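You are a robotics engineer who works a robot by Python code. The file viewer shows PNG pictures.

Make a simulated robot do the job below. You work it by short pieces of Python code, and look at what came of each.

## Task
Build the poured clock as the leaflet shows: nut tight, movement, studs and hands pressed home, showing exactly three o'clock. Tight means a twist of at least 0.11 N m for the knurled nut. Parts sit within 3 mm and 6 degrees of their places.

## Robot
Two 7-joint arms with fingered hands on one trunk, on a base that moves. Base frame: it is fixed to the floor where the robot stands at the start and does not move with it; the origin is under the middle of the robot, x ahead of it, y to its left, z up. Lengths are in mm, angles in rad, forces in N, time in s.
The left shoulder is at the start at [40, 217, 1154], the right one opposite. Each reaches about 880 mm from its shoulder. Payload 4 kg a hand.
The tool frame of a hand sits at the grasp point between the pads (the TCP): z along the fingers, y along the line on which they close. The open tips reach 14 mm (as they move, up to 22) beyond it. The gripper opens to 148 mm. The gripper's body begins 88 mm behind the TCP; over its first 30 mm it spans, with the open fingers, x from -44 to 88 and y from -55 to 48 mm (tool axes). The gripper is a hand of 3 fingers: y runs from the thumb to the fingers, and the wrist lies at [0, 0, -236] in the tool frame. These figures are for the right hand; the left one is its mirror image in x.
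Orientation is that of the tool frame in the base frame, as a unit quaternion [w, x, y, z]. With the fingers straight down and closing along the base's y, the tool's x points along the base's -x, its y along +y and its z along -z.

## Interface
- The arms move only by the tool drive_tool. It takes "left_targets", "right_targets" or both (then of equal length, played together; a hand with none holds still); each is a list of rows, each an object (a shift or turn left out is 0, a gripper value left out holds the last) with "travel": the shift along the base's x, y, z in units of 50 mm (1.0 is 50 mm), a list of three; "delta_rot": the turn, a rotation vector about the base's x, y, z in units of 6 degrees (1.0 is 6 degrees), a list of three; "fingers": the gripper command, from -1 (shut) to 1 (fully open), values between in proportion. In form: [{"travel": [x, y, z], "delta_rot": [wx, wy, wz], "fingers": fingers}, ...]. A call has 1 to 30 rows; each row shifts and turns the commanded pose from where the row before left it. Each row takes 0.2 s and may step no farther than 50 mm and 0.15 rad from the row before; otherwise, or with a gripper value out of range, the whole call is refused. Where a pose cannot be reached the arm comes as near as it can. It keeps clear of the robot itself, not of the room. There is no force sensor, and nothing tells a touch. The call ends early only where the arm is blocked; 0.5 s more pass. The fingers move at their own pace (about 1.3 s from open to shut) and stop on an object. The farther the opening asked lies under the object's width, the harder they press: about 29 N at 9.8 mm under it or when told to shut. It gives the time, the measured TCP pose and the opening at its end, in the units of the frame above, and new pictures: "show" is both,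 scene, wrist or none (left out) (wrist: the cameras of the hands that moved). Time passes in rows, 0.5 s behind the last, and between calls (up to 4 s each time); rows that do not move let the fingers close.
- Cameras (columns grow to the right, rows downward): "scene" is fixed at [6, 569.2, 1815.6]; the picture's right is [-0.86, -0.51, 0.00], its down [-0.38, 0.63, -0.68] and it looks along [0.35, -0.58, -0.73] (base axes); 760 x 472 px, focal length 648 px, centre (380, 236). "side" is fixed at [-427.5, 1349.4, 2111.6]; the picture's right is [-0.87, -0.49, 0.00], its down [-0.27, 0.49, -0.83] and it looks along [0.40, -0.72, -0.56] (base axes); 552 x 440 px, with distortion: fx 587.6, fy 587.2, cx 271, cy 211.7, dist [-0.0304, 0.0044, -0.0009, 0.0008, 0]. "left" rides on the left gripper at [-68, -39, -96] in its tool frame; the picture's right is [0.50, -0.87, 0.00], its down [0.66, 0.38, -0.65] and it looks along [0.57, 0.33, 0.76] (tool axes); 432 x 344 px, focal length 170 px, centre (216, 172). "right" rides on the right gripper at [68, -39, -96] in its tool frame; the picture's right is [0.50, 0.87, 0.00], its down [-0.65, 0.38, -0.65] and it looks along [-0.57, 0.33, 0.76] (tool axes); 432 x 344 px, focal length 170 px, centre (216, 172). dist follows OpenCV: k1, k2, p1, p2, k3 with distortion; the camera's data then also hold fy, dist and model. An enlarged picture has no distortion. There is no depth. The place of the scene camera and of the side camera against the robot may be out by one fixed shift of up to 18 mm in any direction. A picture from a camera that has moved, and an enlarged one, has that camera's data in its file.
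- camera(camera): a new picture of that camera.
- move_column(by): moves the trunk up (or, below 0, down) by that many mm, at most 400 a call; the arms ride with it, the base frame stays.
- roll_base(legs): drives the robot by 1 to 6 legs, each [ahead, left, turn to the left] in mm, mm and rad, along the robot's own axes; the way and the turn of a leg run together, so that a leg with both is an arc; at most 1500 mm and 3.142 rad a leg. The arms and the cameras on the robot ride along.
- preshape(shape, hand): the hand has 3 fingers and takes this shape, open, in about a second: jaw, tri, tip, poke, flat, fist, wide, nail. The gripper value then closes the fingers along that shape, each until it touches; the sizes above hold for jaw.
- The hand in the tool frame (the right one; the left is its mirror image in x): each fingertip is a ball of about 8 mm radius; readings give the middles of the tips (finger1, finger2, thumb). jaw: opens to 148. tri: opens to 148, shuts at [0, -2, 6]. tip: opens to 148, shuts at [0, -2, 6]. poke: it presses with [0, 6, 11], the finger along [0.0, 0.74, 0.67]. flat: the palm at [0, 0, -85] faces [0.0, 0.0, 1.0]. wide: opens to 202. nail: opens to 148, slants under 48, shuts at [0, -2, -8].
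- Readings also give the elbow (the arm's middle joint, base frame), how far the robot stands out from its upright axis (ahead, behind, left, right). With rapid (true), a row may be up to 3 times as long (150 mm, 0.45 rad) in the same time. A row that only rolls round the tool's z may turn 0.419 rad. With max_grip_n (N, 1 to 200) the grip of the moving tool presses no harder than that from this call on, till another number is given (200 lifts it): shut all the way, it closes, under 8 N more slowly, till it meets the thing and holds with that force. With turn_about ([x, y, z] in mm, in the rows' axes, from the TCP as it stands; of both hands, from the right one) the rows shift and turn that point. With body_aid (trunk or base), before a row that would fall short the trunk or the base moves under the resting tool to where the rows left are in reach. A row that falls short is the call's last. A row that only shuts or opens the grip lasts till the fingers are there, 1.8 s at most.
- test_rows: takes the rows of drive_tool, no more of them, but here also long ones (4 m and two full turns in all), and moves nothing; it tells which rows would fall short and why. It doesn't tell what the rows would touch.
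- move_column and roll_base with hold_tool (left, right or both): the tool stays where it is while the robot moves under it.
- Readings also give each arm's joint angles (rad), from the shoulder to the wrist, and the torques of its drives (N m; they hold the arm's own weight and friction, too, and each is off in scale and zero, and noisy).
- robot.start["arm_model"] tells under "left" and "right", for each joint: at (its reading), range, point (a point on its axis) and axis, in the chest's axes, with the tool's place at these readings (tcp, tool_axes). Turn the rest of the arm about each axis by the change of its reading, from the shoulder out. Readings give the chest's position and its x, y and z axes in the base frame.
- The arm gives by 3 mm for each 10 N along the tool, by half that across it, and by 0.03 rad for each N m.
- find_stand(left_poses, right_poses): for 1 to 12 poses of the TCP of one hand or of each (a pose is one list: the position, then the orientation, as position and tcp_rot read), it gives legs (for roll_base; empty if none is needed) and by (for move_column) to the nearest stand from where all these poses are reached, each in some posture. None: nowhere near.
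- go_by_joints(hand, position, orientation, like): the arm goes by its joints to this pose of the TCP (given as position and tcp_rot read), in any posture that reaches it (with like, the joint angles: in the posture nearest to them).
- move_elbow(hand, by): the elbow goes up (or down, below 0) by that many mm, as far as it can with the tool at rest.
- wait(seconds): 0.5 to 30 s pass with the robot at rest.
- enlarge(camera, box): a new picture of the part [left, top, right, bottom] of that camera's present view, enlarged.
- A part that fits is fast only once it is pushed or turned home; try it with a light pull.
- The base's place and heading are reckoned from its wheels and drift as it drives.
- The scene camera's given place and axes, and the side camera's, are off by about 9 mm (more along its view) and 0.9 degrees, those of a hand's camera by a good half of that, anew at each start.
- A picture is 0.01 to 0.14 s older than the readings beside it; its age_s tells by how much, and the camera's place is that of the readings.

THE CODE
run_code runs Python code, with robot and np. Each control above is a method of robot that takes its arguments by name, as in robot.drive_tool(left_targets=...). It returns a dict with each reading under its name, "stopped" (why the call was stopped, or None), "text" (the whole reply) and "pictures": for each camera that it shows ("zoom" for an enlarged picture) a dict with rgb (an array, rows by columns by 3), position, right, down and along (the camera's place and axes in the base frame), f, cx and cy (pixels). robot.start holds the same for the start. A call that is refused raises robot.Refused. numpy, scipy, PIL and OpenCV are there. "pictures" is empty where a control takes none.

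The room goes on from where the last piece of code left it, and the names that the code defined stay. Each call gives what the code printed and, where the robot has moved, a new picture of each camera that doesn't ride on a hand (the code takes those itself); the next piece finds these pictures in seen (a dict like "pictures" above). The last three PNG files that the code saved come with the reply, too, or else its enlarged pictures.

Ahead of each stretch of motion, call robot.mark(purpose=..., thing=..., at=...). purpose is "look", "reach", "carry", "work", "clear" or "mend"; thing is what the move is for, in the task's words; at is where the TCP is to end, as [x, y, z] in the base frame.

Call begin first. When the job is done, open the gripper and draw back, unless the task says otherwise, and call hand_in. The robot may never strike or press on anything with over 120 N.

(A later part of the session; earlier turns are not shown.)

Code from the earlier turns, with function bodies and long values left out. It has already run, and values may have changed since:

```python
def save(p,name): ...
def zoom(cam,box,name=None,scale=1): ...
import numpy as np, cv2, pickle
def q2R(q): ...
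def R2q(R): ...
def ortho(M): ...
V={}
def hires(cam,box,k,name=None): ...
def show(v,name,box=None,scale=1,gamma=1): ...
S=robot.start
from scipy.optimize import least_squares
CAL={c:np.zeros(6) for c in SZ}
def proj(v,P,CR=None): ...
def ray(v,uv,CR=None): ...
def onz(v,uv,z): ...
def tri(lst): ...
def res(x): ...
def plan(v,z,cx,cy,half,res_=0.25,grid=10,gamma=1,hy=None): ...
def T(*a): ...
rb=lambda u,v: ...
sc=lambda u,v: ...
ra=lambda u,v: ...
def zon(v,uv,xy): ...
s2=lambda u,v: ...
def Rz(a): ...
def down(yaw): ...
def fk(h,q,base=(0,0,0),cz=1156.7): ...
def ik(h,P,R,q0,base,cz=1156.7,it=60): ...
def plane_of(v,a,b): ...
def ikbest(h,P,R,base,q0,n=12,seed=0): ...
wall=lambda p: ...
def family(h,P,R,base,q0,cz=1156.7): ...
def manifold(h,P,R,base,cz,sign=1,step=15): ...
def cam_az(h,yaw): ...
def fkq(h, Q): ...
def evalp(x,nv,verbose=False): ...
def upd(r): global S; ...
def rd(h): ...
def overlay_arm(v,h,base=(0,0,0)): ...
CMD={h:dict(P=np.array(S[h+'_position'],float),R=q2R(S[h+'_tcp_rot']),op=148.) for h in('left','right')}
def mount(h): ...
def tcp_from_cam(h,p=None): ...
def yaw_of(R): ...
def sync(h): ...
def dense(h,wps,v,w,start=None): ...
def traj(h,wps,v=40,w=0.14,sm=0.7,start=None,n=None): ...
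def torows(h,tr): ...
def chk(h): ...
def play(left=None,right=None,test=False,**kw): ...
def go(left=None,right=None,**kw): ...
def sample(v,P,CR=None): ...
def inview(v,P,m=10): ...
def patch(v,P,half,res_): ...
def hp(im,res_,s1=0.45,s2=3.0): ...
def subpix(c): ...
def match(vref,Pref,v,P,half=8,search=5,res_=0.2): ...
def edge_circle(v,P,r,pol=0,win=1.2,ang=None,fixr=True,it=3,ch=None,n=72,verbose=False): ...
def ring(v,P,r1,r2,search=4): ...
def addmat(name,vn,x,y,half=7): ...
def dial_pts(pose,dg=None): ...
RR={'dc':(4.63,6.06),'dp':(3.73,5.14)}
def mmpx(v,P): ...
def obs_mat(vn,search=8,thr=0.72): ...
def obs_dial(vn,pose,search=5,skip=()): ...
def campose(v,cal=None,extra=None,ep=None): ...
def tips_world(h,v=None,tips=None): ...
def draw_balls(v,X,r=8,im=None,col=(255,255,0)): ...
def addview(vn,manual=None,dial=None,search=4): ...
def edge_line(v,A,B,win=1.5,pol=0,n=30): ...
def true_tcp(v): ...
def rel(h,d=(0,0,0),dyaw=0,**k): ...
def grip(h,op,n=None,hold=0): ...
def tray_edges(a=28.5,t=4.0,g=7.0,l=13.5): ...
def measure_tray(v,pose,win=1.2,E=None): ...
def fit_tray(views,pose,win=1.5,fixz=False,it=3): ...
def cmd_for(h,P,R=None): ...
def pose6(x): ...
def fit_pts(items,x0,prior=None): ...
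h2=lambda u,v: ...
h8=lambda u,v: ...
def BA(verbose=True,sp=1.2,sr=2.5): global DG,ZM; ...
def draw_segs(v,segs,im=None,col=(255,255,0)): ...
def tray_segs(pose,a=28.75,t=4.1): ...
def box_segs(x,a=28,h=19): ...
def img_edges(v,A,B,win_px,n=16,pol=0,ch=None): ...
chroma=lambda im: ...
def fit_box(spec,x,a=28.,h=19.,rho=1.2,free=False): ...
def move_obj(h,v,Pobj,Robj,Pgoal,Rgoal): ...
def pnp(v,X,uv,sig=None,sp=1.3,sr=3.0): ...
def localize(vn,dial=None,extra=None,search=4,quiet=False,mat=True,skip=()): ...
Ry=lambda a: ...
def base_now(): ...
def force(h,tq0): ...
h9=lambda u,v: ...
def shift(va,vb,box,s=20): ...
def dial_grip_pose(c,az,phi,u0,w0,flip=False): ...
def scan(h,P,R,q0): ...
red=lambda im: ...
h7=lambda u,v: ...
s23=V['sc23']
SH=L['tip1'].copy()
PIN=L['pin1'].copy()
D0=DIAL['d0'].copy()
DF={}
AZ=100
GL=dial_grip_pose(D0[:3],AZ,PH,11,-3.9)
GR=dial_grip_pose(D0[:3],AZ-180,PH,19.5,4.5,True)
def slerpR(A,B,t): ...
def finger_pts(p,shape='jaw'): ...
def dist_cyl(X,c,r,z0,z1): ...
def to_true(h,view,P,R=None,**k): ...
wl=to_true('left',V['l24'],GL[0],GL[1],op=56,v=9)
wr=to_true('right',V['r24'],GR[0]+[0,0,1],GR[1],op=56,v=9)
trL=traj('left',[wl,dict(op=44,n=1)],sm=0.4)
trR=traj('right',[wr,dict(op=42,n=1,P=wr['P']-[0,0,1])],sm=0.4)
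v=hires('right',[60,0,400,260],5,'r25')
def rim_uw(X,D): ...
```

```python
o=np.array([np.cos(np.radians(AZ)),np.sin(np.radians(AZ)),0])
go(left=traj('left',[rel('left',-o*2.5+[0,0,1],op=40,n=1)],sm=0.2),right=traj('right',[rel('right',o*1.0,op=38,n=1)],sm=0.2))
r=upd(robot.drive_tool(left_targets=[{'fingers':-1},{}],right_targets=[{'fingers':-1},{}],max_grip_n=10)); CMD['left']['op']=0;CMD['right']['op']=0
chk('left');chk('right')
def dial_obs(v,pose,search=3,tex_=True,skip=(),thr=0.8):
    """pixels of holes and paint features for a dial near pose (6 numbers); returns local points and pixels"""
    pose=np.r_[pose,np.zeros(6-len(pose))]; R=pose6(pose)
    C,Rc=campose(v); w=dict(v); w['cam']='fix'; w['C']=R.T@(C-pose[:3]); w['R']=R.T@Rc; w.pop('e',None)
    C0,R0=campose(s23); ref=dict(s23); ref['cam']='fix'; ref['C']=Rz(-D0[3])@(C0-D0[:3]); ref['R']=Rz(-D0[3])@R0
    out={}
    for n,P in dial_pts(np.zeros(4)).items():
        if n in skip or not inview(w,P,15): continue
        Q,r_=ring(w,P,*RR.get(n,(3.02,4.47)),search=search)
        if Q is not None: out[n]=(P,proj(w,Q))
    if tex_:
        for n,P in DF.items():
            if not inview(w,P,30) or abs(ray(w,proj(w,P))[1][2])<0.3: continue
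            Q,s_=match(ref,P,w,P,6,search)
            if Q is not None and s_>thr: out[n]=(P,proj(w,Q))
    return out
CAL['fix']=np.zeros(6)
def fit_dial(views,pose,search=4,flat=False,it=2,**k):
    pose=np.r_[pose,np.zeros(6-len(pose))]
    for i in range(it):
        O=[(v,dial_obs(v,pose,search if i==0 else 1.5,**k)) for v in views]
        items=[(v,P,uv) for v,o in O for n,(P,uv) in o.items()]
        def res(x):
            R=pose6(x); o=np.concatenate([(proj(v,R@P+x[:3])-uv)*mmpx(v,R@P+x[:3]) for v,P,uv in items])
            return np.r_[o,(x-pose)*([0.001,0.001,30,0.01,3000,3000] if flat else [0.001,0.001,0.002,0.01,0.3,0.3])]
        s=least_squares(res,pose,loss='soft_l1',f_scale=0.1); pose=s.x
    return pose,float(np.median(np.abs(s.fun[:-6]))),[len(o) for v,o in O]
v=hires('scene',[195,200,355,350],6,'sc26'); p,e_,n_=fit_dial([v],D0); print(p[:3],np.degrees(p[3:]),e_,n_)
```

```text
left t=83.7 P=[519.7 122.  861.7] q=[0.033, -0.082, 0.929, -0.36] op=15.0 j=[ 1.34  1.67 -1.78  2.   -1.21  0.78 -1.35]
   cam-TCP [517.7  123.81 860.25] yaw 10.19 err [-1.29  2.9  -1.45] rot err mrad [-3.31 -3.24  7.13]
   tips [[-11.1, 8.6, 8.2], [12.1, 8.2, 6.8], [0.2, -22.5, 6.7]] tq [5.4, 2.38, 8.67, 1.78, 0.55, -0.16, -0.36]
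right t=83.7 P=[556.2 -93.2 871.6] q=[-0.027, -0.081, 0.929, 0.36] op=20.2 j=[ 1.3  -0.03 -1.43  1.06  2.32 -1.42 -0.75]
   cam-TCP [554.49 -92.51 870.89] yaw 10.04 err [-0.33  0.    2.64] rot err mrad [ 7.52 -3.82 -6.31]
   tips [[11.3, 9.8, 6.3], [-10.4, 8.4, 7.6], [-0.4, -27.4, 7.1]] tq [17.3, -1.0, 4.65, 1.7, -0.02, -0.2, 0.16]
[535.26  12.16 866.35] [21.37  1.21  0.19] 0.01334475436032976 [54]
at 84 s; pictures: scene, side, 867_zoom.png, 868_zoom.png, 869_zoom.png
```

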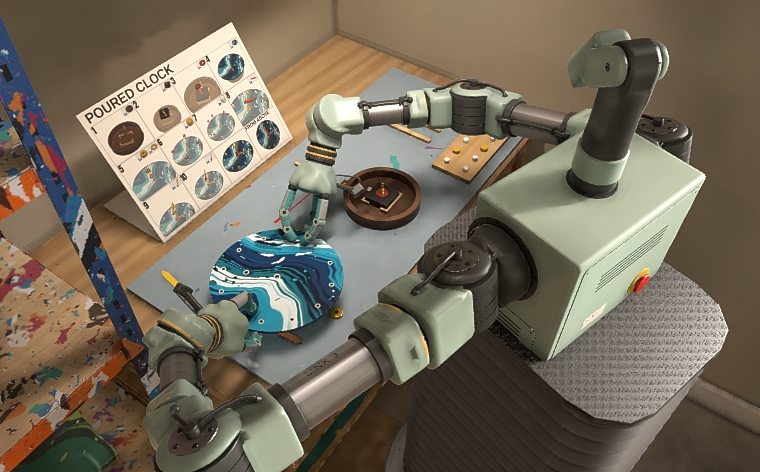

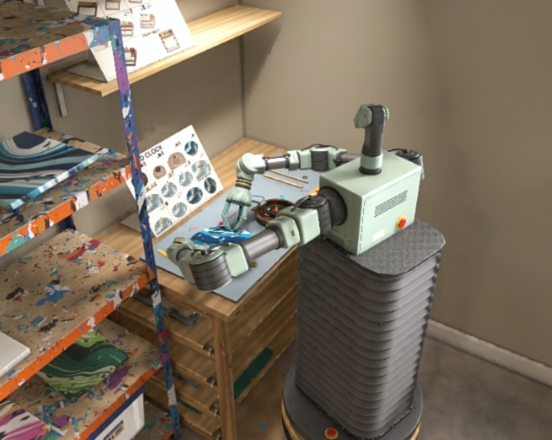

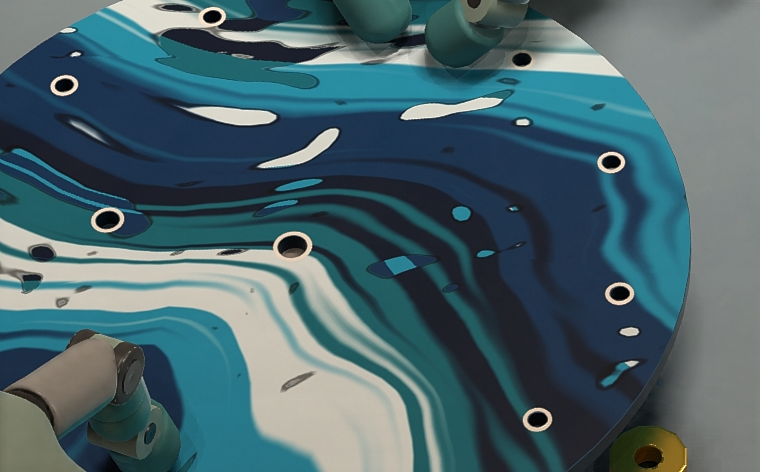

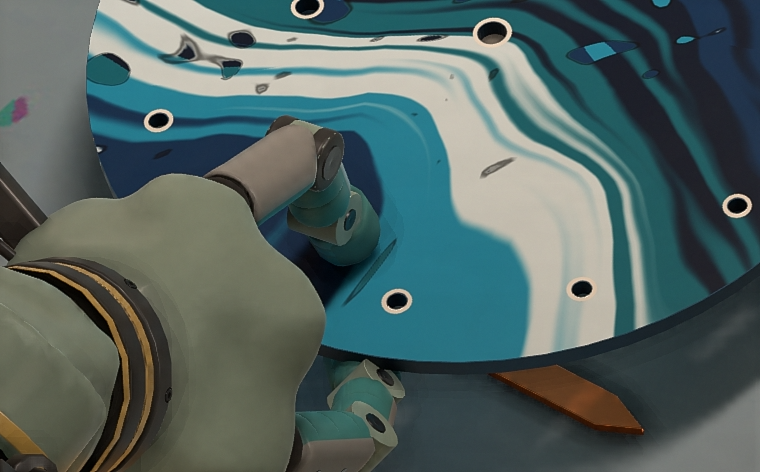

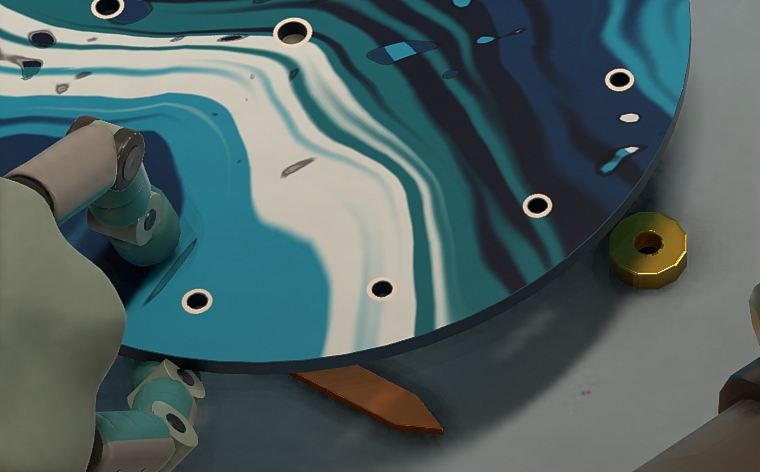

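```python
v=hires('right',[120,90,330,240],6,'r26'); show(v,'b.png',gamma=0.6)
v=hires('left',[120,90,330,240],6,'l26'); show(v,'a.png',gamma=0.6)
```

```text
at 84 s; pictures: b.png, a.png
```

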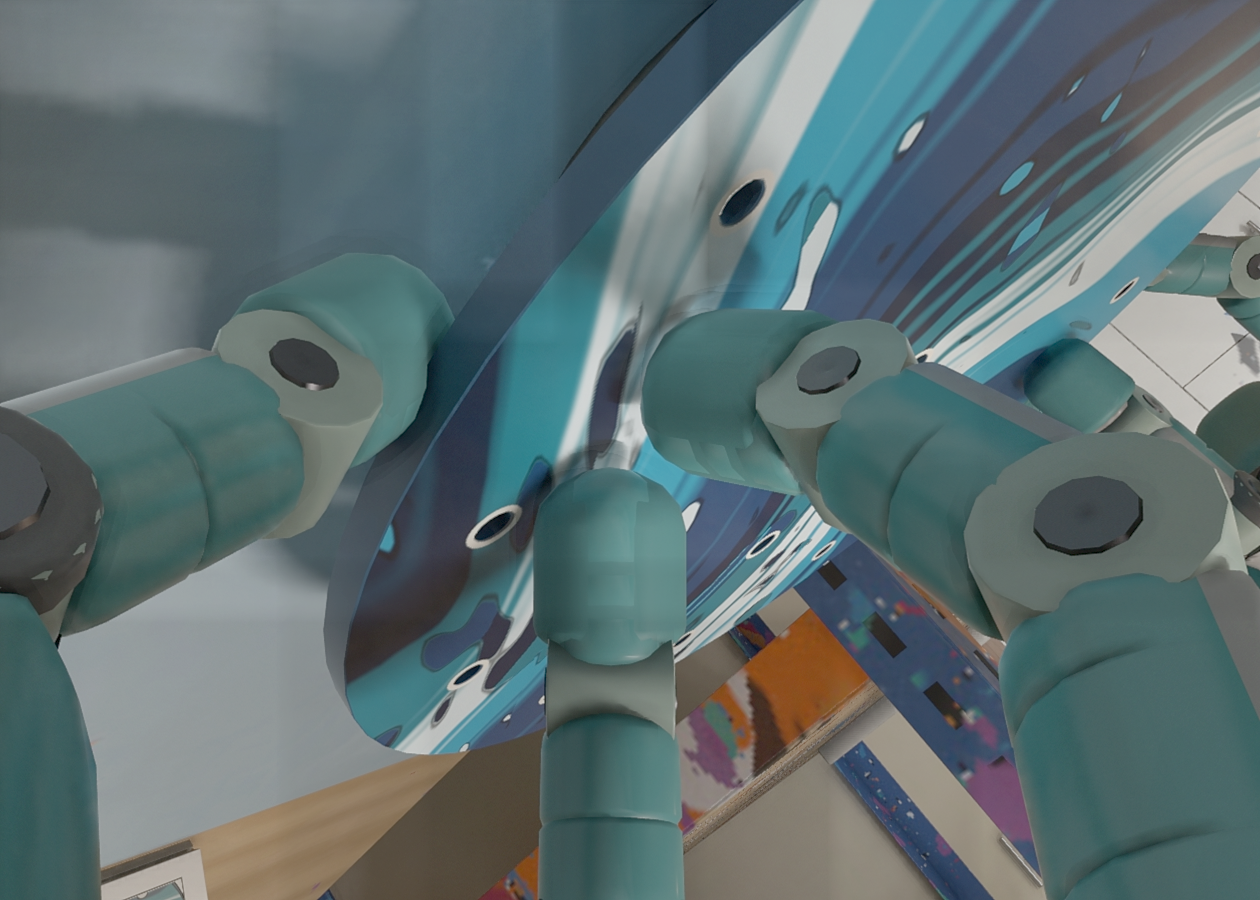

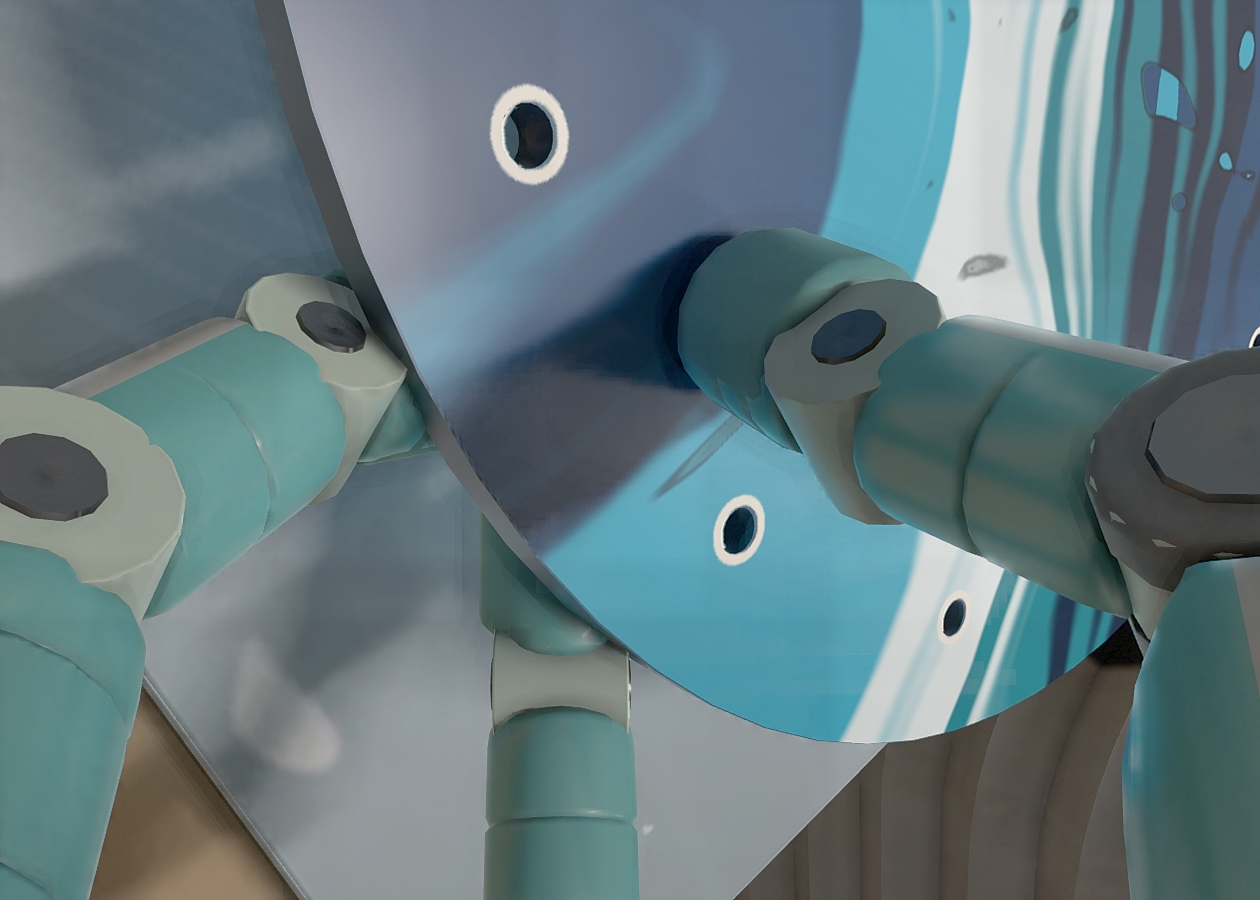

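```python
robot.mark(purpose='carry',thing='dial',at=[520,-197,846])
go(traj('left',[rel('left',(0,0,12),v=5)],sm=0.4),traj('right',[rel('right',(0,0,12),v=5)],sm=0.4)); chk('left');chk('right')
v=hires('scene',[195,200,355,350],6,'sc27'); p27,e_,n_=fit_dial([v],p+[0,0,11,0,0,0],search=6); print(p27[:3],np.degrees(p27[3:]),e_,n_)
v=hires('right',[120,90,330,240],6,'r27'); show(v,'b.png',gamma=0.6)
```

```text
left t=85.0 P=[520.7 121.5 873.3] q=[0.03, -0.079, 0.928, -0.362] op=12.9 j=[ 1.35  1.68 -1.75  2.   -1.22  0.83 -1.35]
   cam-TCP [518.19 122.23 872.51] yaw 9.70 err [-0.8   1.32 -1.19] rot err mrad [-5.52 -2.36 -1.79]
   tips [[-5.3, 6.2, 5.9], [7.2, 7.2, 5.5], [-0.1, -21.7, 6.7]] tq [5.58, 2.33, 9.71, 1.5, 0.22, 0.07, -0.28]
right t=85.0 P=[553.9 -93.8 881.4] q=[-0.027, -0.081, 0.929, 0.361] op=17.8 j=[ 1.31 -0.03 -1.42  1.08  2.33 -1.43 -0.73]
   cam-TCP [555.33 -92.55 881.18] yaw 10.01 err [ 0.52 -0.03  0.93] rot err mrad [10.35  0.33 -5.61]
   tips [[5.5, 4.3, 5.1], [-4.7, 5.5, 5.8], [0.1, -29.2, 7.5]] tq [19.9, -2.23, 7.11, 1.95, 0.7, 0.31, 0.21]
[535.58  10.81 876.84] [21.44  2.32  0.43] 0.014272194193453724 [54]
at 85 s; pictures: scene, side, b.png
```

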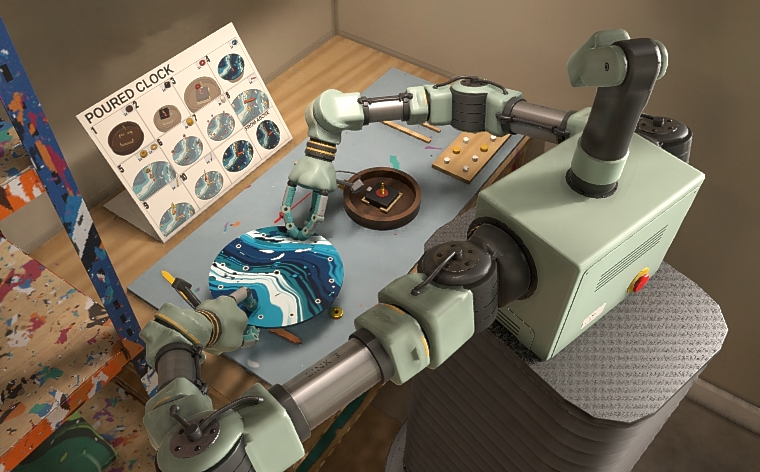

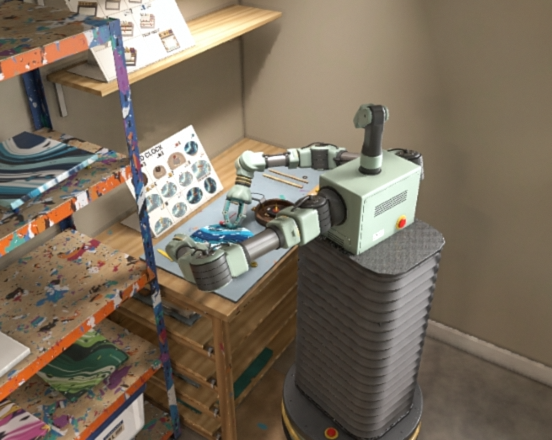

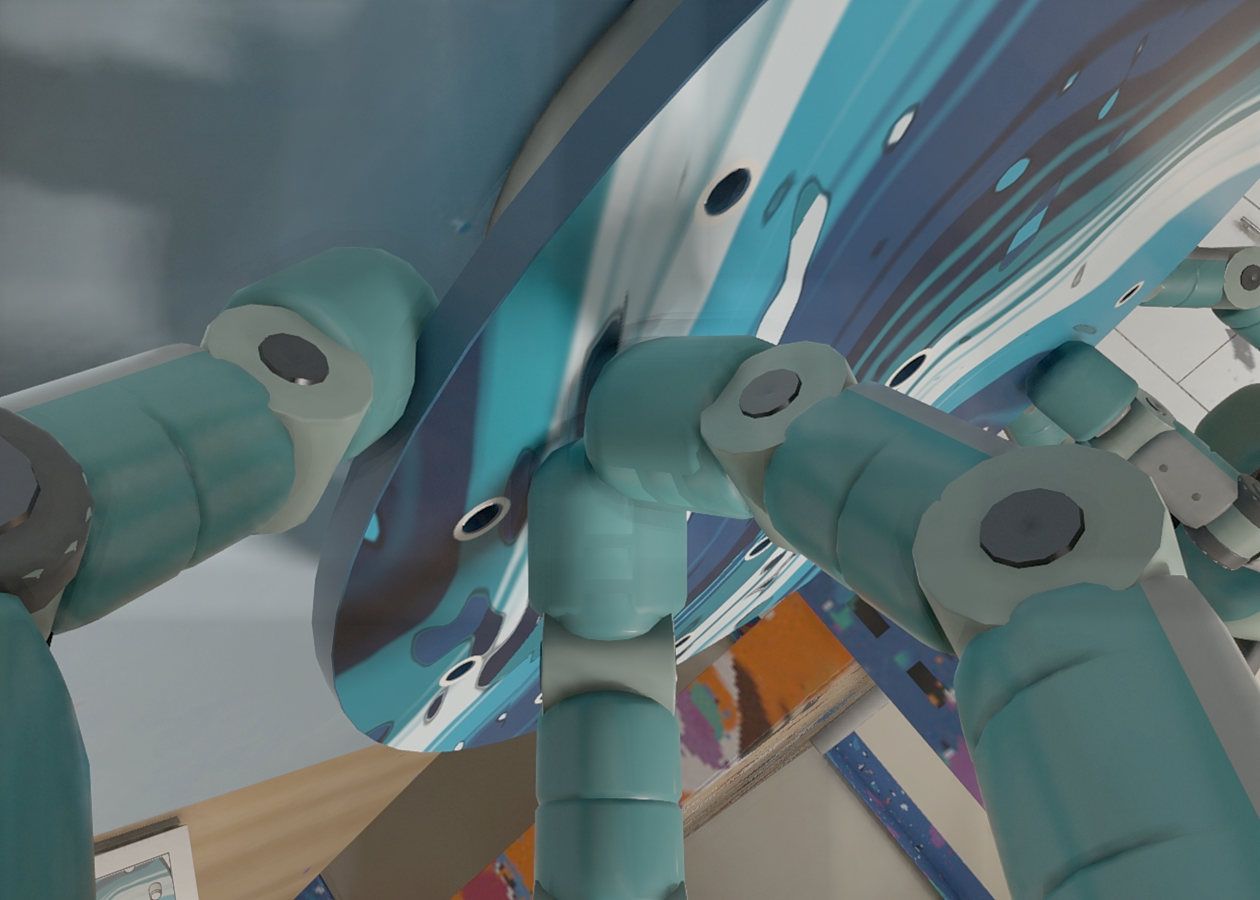

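```python
go(traj('left',[rel('left',(0,0,4),op=21,n=3)],sm=0.3),traj('right',[rel('right',(0,0,9),op=24,n=3)],sm=0.3)); chk('left');chk('right')
v=hires('scene',[195,200,355,350],6,'sc28'); p28,e_,n_=fit_dial([v],p27+[0,0,7,0,-0.03,0],search=6); print(p28[:3],np.degrees(p28[3:]),e_,n_)
v=hires('right',[120,90,330,240],6,'r28'); show(v,'b.png',gamma=0.6)
v=hires('left',[120,90,330,240],6,'l28'); show(v,'a.png',gamma=0.6)
```

```text
left t=86.3 P=[519.4 121.7 878. ] q=[0.03, -0.079, 0.929, -0.36] op=24.9 j=[ 1.35  1.68 -1.74  2.01 -1.23  0.84 -1.33]
   cam-TCP [518.61 123.39 876.74] yaw 9.77 err [-0.38  2.48 -0.96] rot err mrad [-2.37 -1.1  -0.95]
   tips [[-18.4, 13.1, 6.7], [19.0, 13.1, 7.0], [0.4, -18.9, 6.2]] tq [5.91, 1.69, 10.52, 2.1, 0.55, -0.23, -0.09]
right t=86.3 P=[555.1 -95.4 890.2] q=[-0.029, -0.081, 0.93, 0.359] op=25.1 j=[ 1.33 -0.03 -1.42  1.09  2.34 -1.44 -0.71]
   cam-TCP [555.45 -92.56 888.57] yaw 10.08 err [ 0.63 -0.05 -0.68] rot err mrad [ 3.53  0.27 -3.83]
   tips [[18.7, 11.9, 6.2], [-19.1, 12.0, 6.1], [0.2, -22.5, 6.8]] tq [19.51, -2.72, 7.13, 2.75, 1.15, 0.72, 0.2]
[534.72  14.98 883.99] [21.25 -1.08 -0.13] 0.01678126323839282 [55]
at 86 s; pictures: scene, side, b.png, a.png
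```

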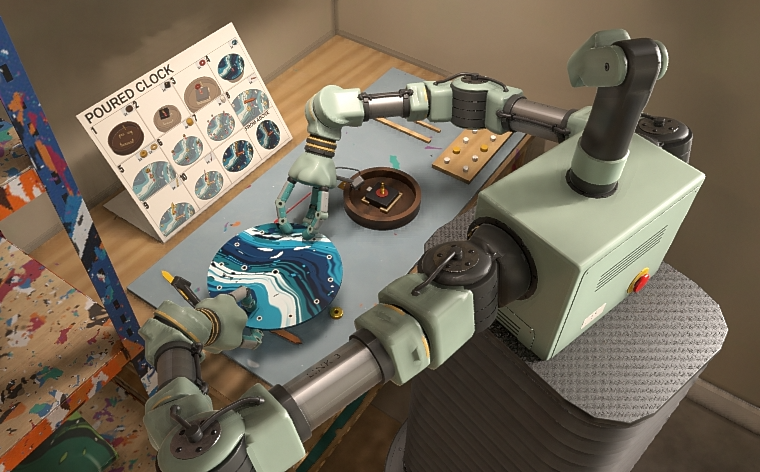

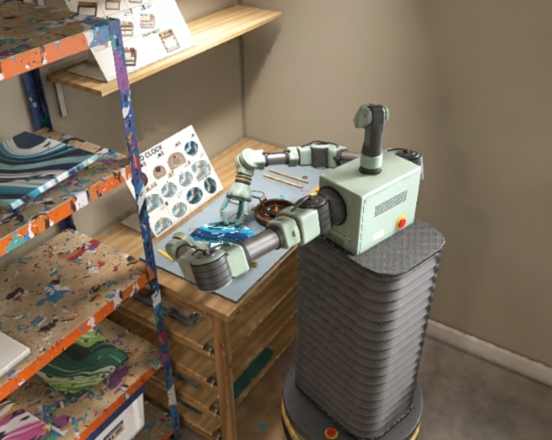

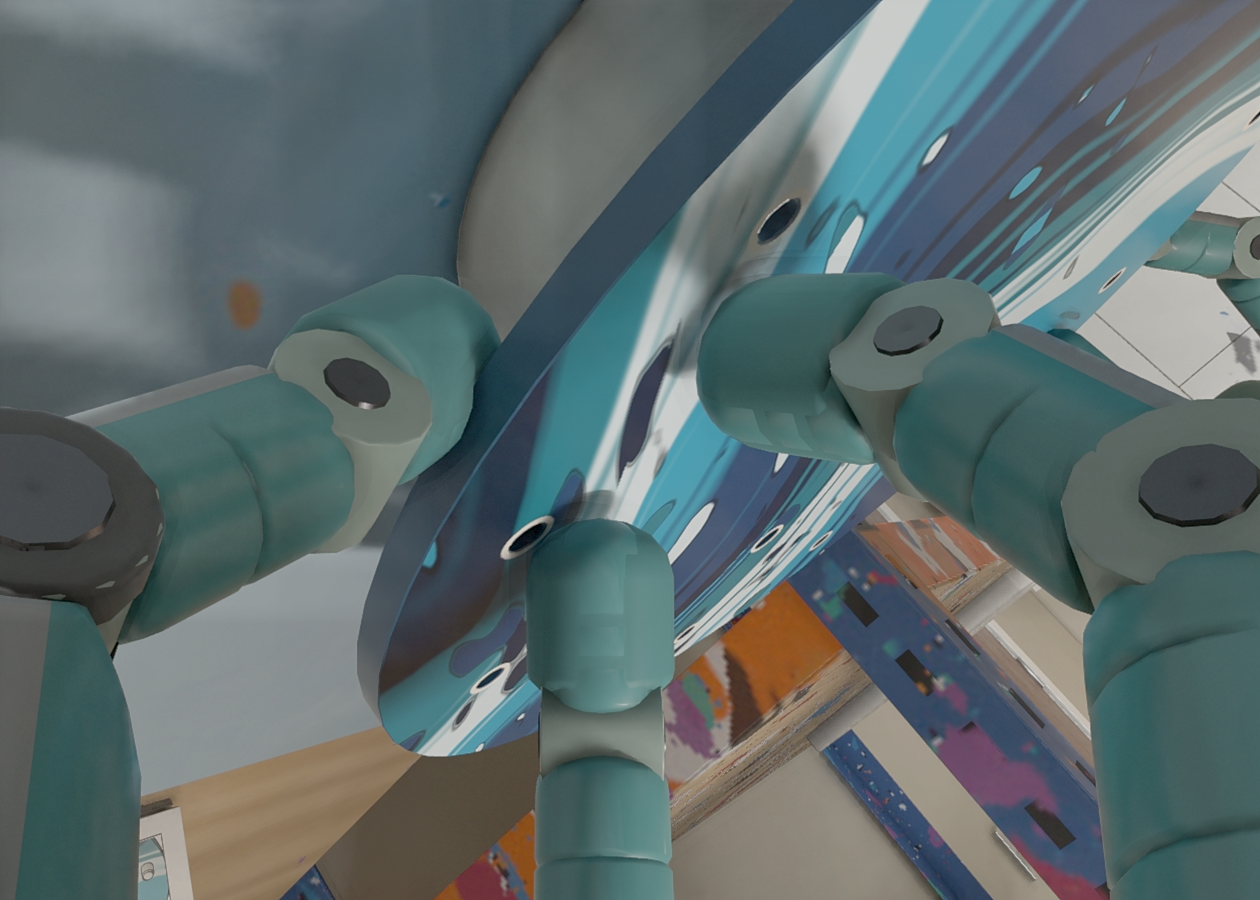

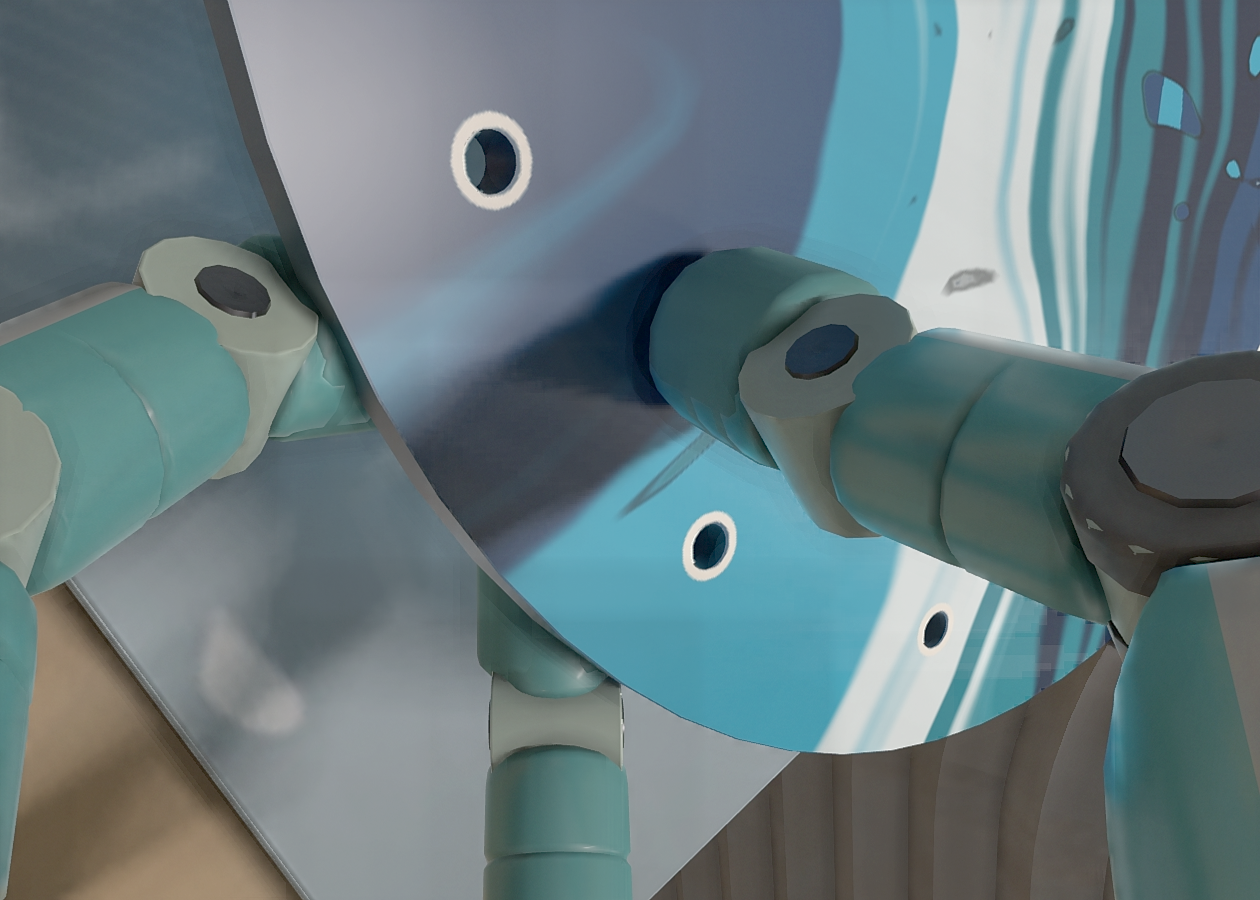

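```python
def rigid_traj(pose,goals,v=25,w=0.06,sm=1.0,ops=None,extra=None):
    """both hands carry a thing measured at pose through goals [(P,R,dict)]"""
    st=dict(P=pose[:3].copy(),R=pose6(pose),op=0.)
    tr=traj('left',[dict(P=P,R=R,**k) for P,R,k in goals],v=v,w=w,sm=sm,start=st); out={}
    for h in('left','right'):
        c=CMD[h]; t=[]
        for i,p in enumerate(tr):
            dR=p['R']@st['R'].T; f=min(1,(i+1)/3)
            P=c['P']+(f*np.array(extra[h]) if extra and h in extra else 0)
            t.append(dict(P=p['P']+dR@(P-st['P']),R=dR@c['R'],op=c['op'] if not ops else c['op']+(ops[h]-c['op'])*f))
        out[h]=t
    return out['left'],out['right']
YT=np.arctan2(PIN[1]-SH[1],PIN[0]-SH[0]); print(np.degrees(YT))
goals=[(np.r_[p28[:2]+[-2,-10],920],Rz(p28[3]-0.02),dict(v=14)),(np.r_[SH[:2],920],Rz(YT),dict(v=27)),(np.r_[SH[:2],888],Rz(YT),dict(v=12))]
trL,trR=rigid_traj(p28,goals,ops=dict(left=18,right=20),extra=dict(right=o*4)); print(len(trL))
print([int(min(dist_cyl(finger_pts(p),SH,4,820,877),dist_cyl(finger_pts(p),SH,85,814,850))-9) for p in trR])
go(trL,trR); chk('left');chk('right')
v=hires('scene',[310,115,460,265],6,'sc29'); show(v,'a.png',scale=1.3,gamma=0.8)
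v=hires('left',[60,0,400,260],5,'l29'); show(v,'b.png',gamma=0.7,scale=0.7)
v=hires('right',[60,0,400,260],5,'r29'); show(v,'c.png',gamma=0.7,scale=0.7)
```

```text
-1.58224077180437
20
[87, 89, 90, 86, 76, 64, 52, 48, 41, 28, 22, 21, 34, 47, 46, 46, 42, 36, 31, 29]
left t=90.9 P=[ 521.4 -202.7  882.5] q=[-0.042, 0.105, 0.929, -0.353] op=24.1 j=[ 1.44  0.83 -1.7   1.91 -1.6   0.83 -0.74]
   cam-TCP [ 519.01 -201.03  883.01] yaw -12.80 err [-1.03  3.94 -0.73] rot err mrad [-9.53  6.28  2.2 ]
   tips [[-12.9, 12.0, 5.7], [13.5, 11.5, 5.2], [-0.2, -18.3, 5.1]] tq [14.54, -0.37, 10.23, 1.95, 0.37, -0.64, -0.28]
right t=90.9 P=[ 470.6 -414.8  891.9] q=[0.045, 0.101, 0.924, 0.366] op=22.7 j=[ 1.24  0.82 -1.33  1.6   2.38 -1.37 -0.71]
   cam-TCP [ 468.56 -412.81  890.55] yaw -12.44 err [-2.54 -0.97 -0.72] rot err mrad [ 7.48 -2.43  0.96]
   tips [[7.1, 7.2, 0.3], [-6.9, 7.2, 0.8], [-0.3, -20.0, 6.1]] tq [16.52, 1.02, 8.06, 2.49, 1.01, 0.84, 0.22]
at 91 s; pictures: scene, side, a.png, b.png, c.png
```

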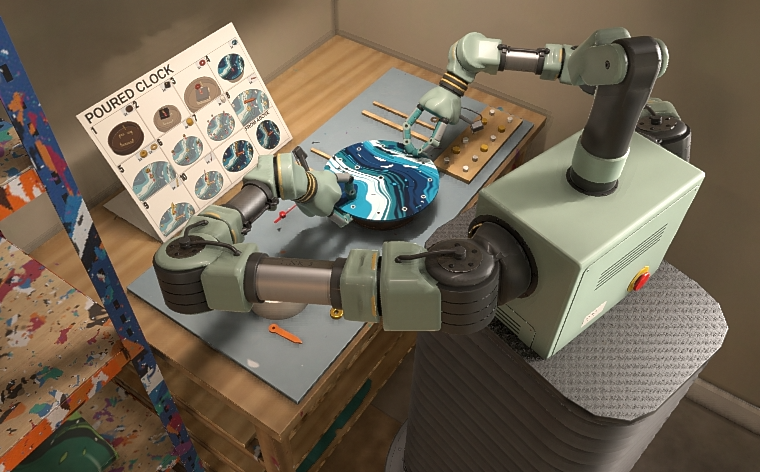

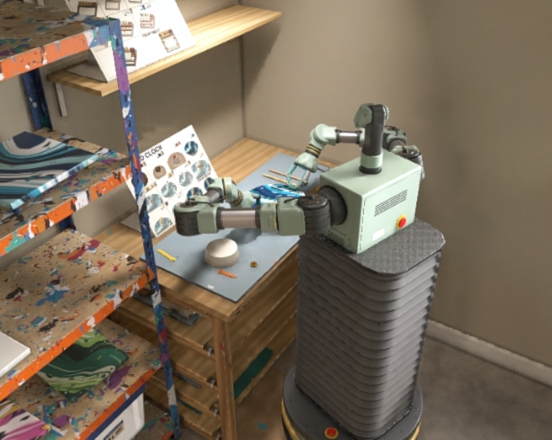

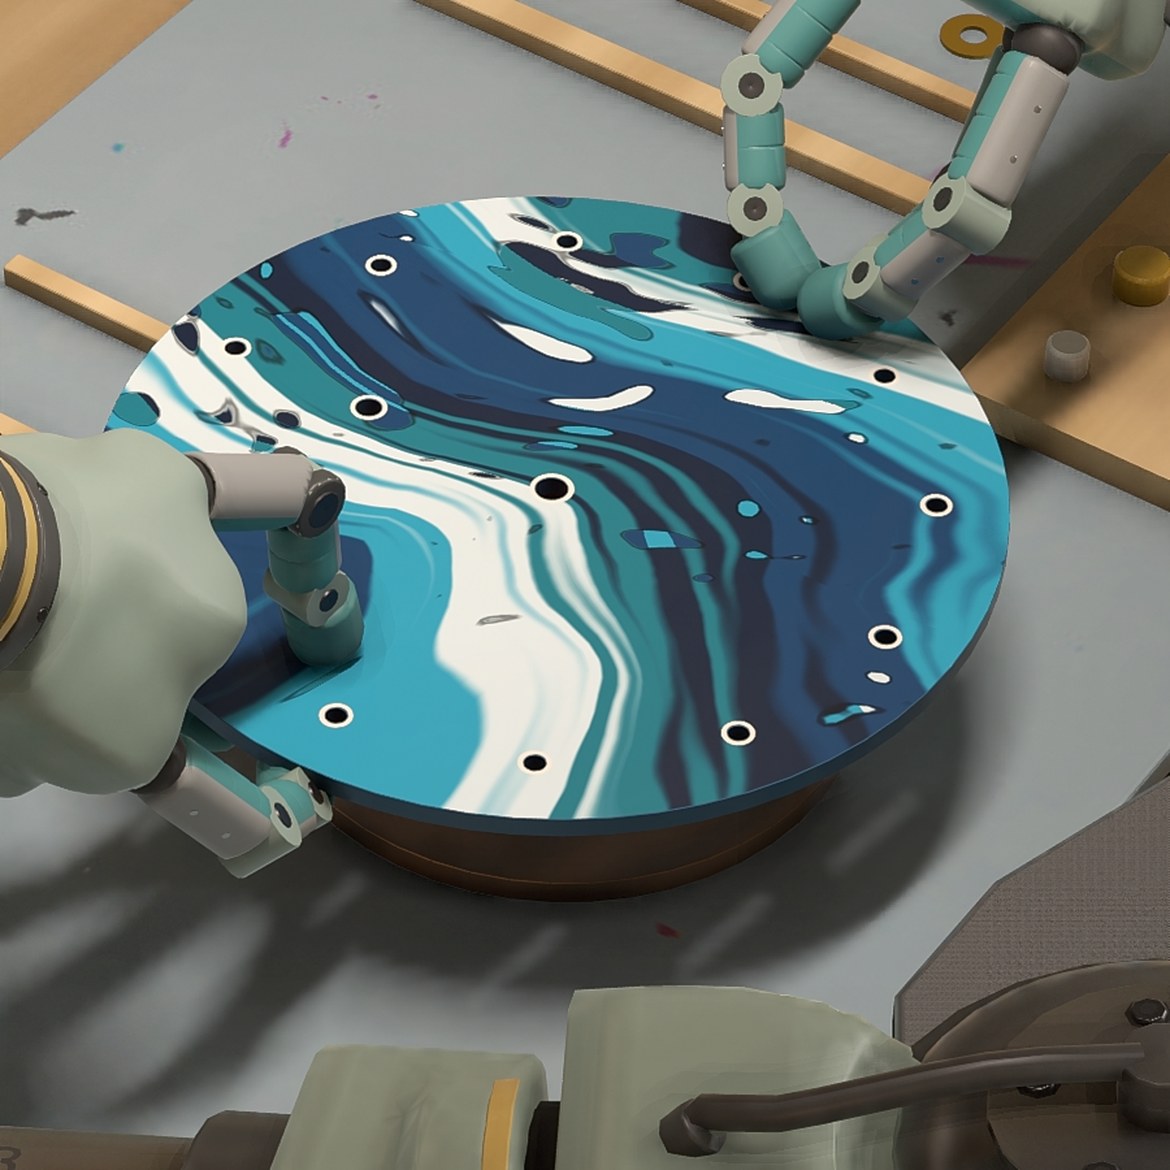

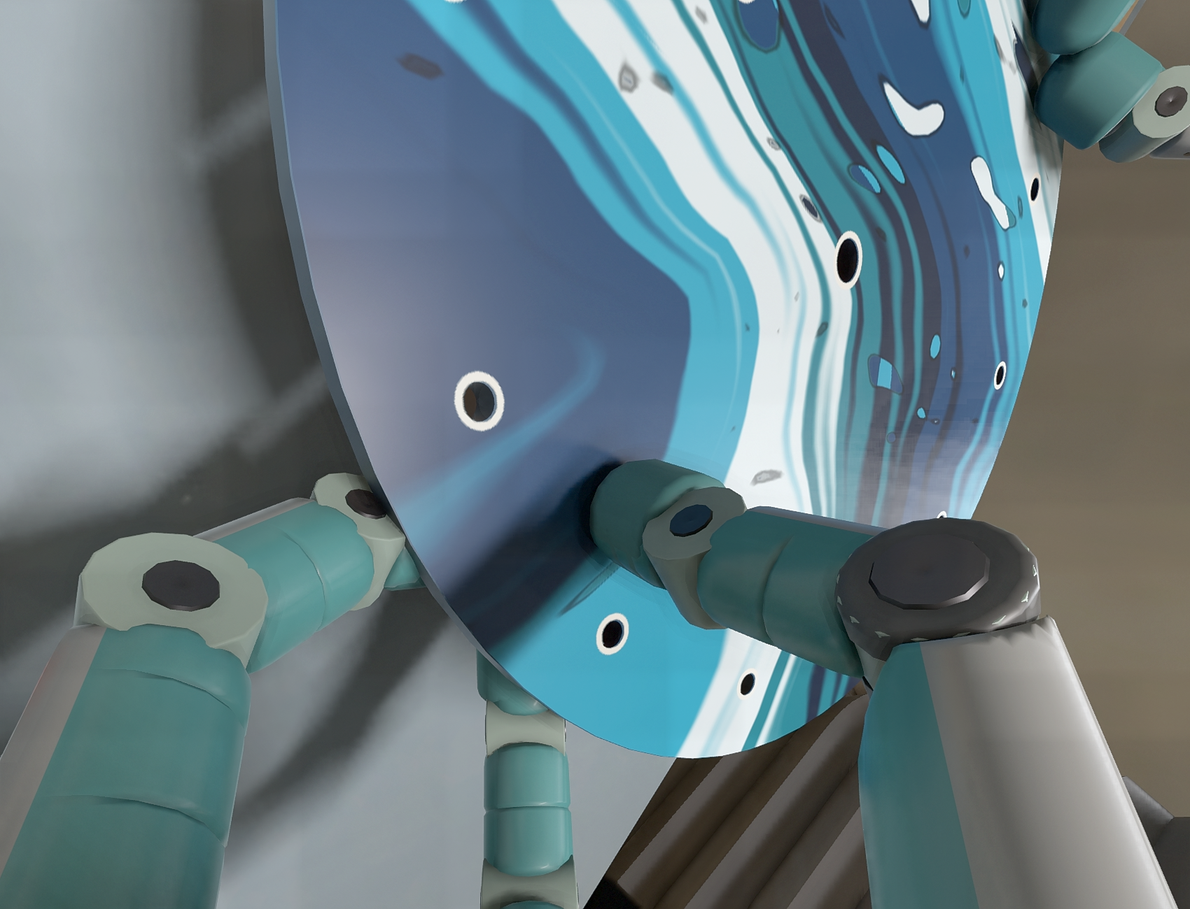

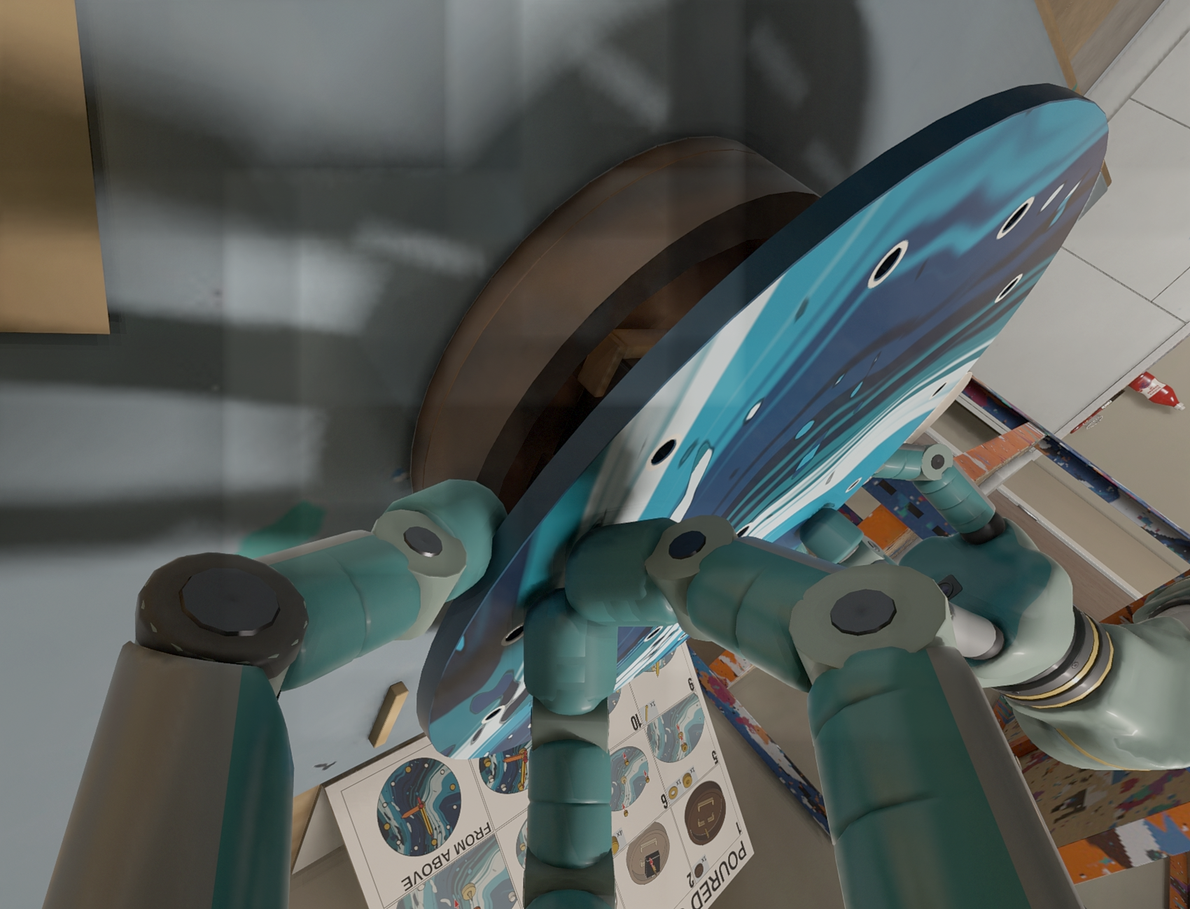

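```python
g=np.r_[SH[:2],888,YT,0,0]
# coarse start from the holes seen in the picture
s29=V['sc29']; f13=lambda u,v:(u/1.3,v/1.3); loc=dial_pts(np.zeros(4))
it_=[(s29,loc[n],f13(*uv)) for n,uv in dict(dc=(551,488),dp=(368,407),d12=(235,347),d1=(381,265),d4=(884,376),d6=(885,637),d8=(535,762),d9=(336,715)).items()]
g,_=fit_pts(it_,g); p29,e_,n_=fit_dial([s29],g,search=2); print(p29[:3],p29[:2]-SH[:2],np.degrees(p29[3:]),e_,n_)
```

```text
[ 496.8  -306.43  888.7 ] [3.38 2.37] [-1.83  0.22  0.04] 0.01825230039632201 [54]
at 91 s; pictures: none, as the robot has not moved
```

```python
goals=[(np.r_[SH[:2],885.5],Rz(YT),dict(n=2)),(np.r_[SH[:2],871],Rz(YT),dict(v=6))]
trL,trR=rigid_traj(p29,goals,sm=0.5); go(trL,trR); chk('left');chk('right')
s30=hires('scene',[320,135,450,250],6,'sc30'); show(s30,'a.png',box=[280,250,480,410],scale=6,gamma=0.8)
p30,e_,n_=fit_dial([s30],np.r_[SH[:2],871,YT,0,0],search=3,skip=('dc',)); print(p30[:3],p30[:2]-SH[:2],np.degrees(p30[3:]),e_,n_)
l30=hires('left',[100,0,400,200],6,'l30'); show(l30,'b.png',gamma=0.7,box=[1000,250,1500,650],scale=2.4)
```

```text
left t=92.5 P=[ 518.6 -204.8  866.2] q=[-0.037, 0.102, 0.928, -0.357] op=24.2 j=[ 1.4   0.83 -1.71  1.92 -1.64  0.79 -0.71]
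   cam-TCP [ 517.03 -204.34  866.34] yaw -12.61 err [0.8  2.91 0.68] rot err mrad [-11.64   1.68   3.7 ]
   tips [[-12.9, 12.0, 5.7], [12.5, 13.7, 5.9], [-0.2, -18.3, 5.1]] tq [14.52, -0.19, 10.47, 2.18, 0.26, -0.96, -0.26]
right t=92.5 P=[ 466.2 -415.   876.1] q=[0.043, 0.099, 0.925, 0.364] op=22.8 j=[ 1.22  0.82 -1.33  1.59  2.36 -1.36 -0.73]
   cam-TCP [ 467.74 -416.17  875.18] yaw -12.19 err [-0.43 -1.87  1.22] rot err mrad [3.35 0.04 1.01]
   tips [[7.1, 7.2, 0.3], [-6.9, 7.2, 0.8], [-0.3, -20.0, 6.1]] tq [16.17, 1.38, 8.09, 3.01, 1.28, 0.93, 0.2]
[ 493.26 -308.52  872.02] [-0.16  0.28] [-1.9  -0.15 -0.23] 0.018453137671339583 [53]
at 93 s; pictures: scene, side, a.png, b.png
```

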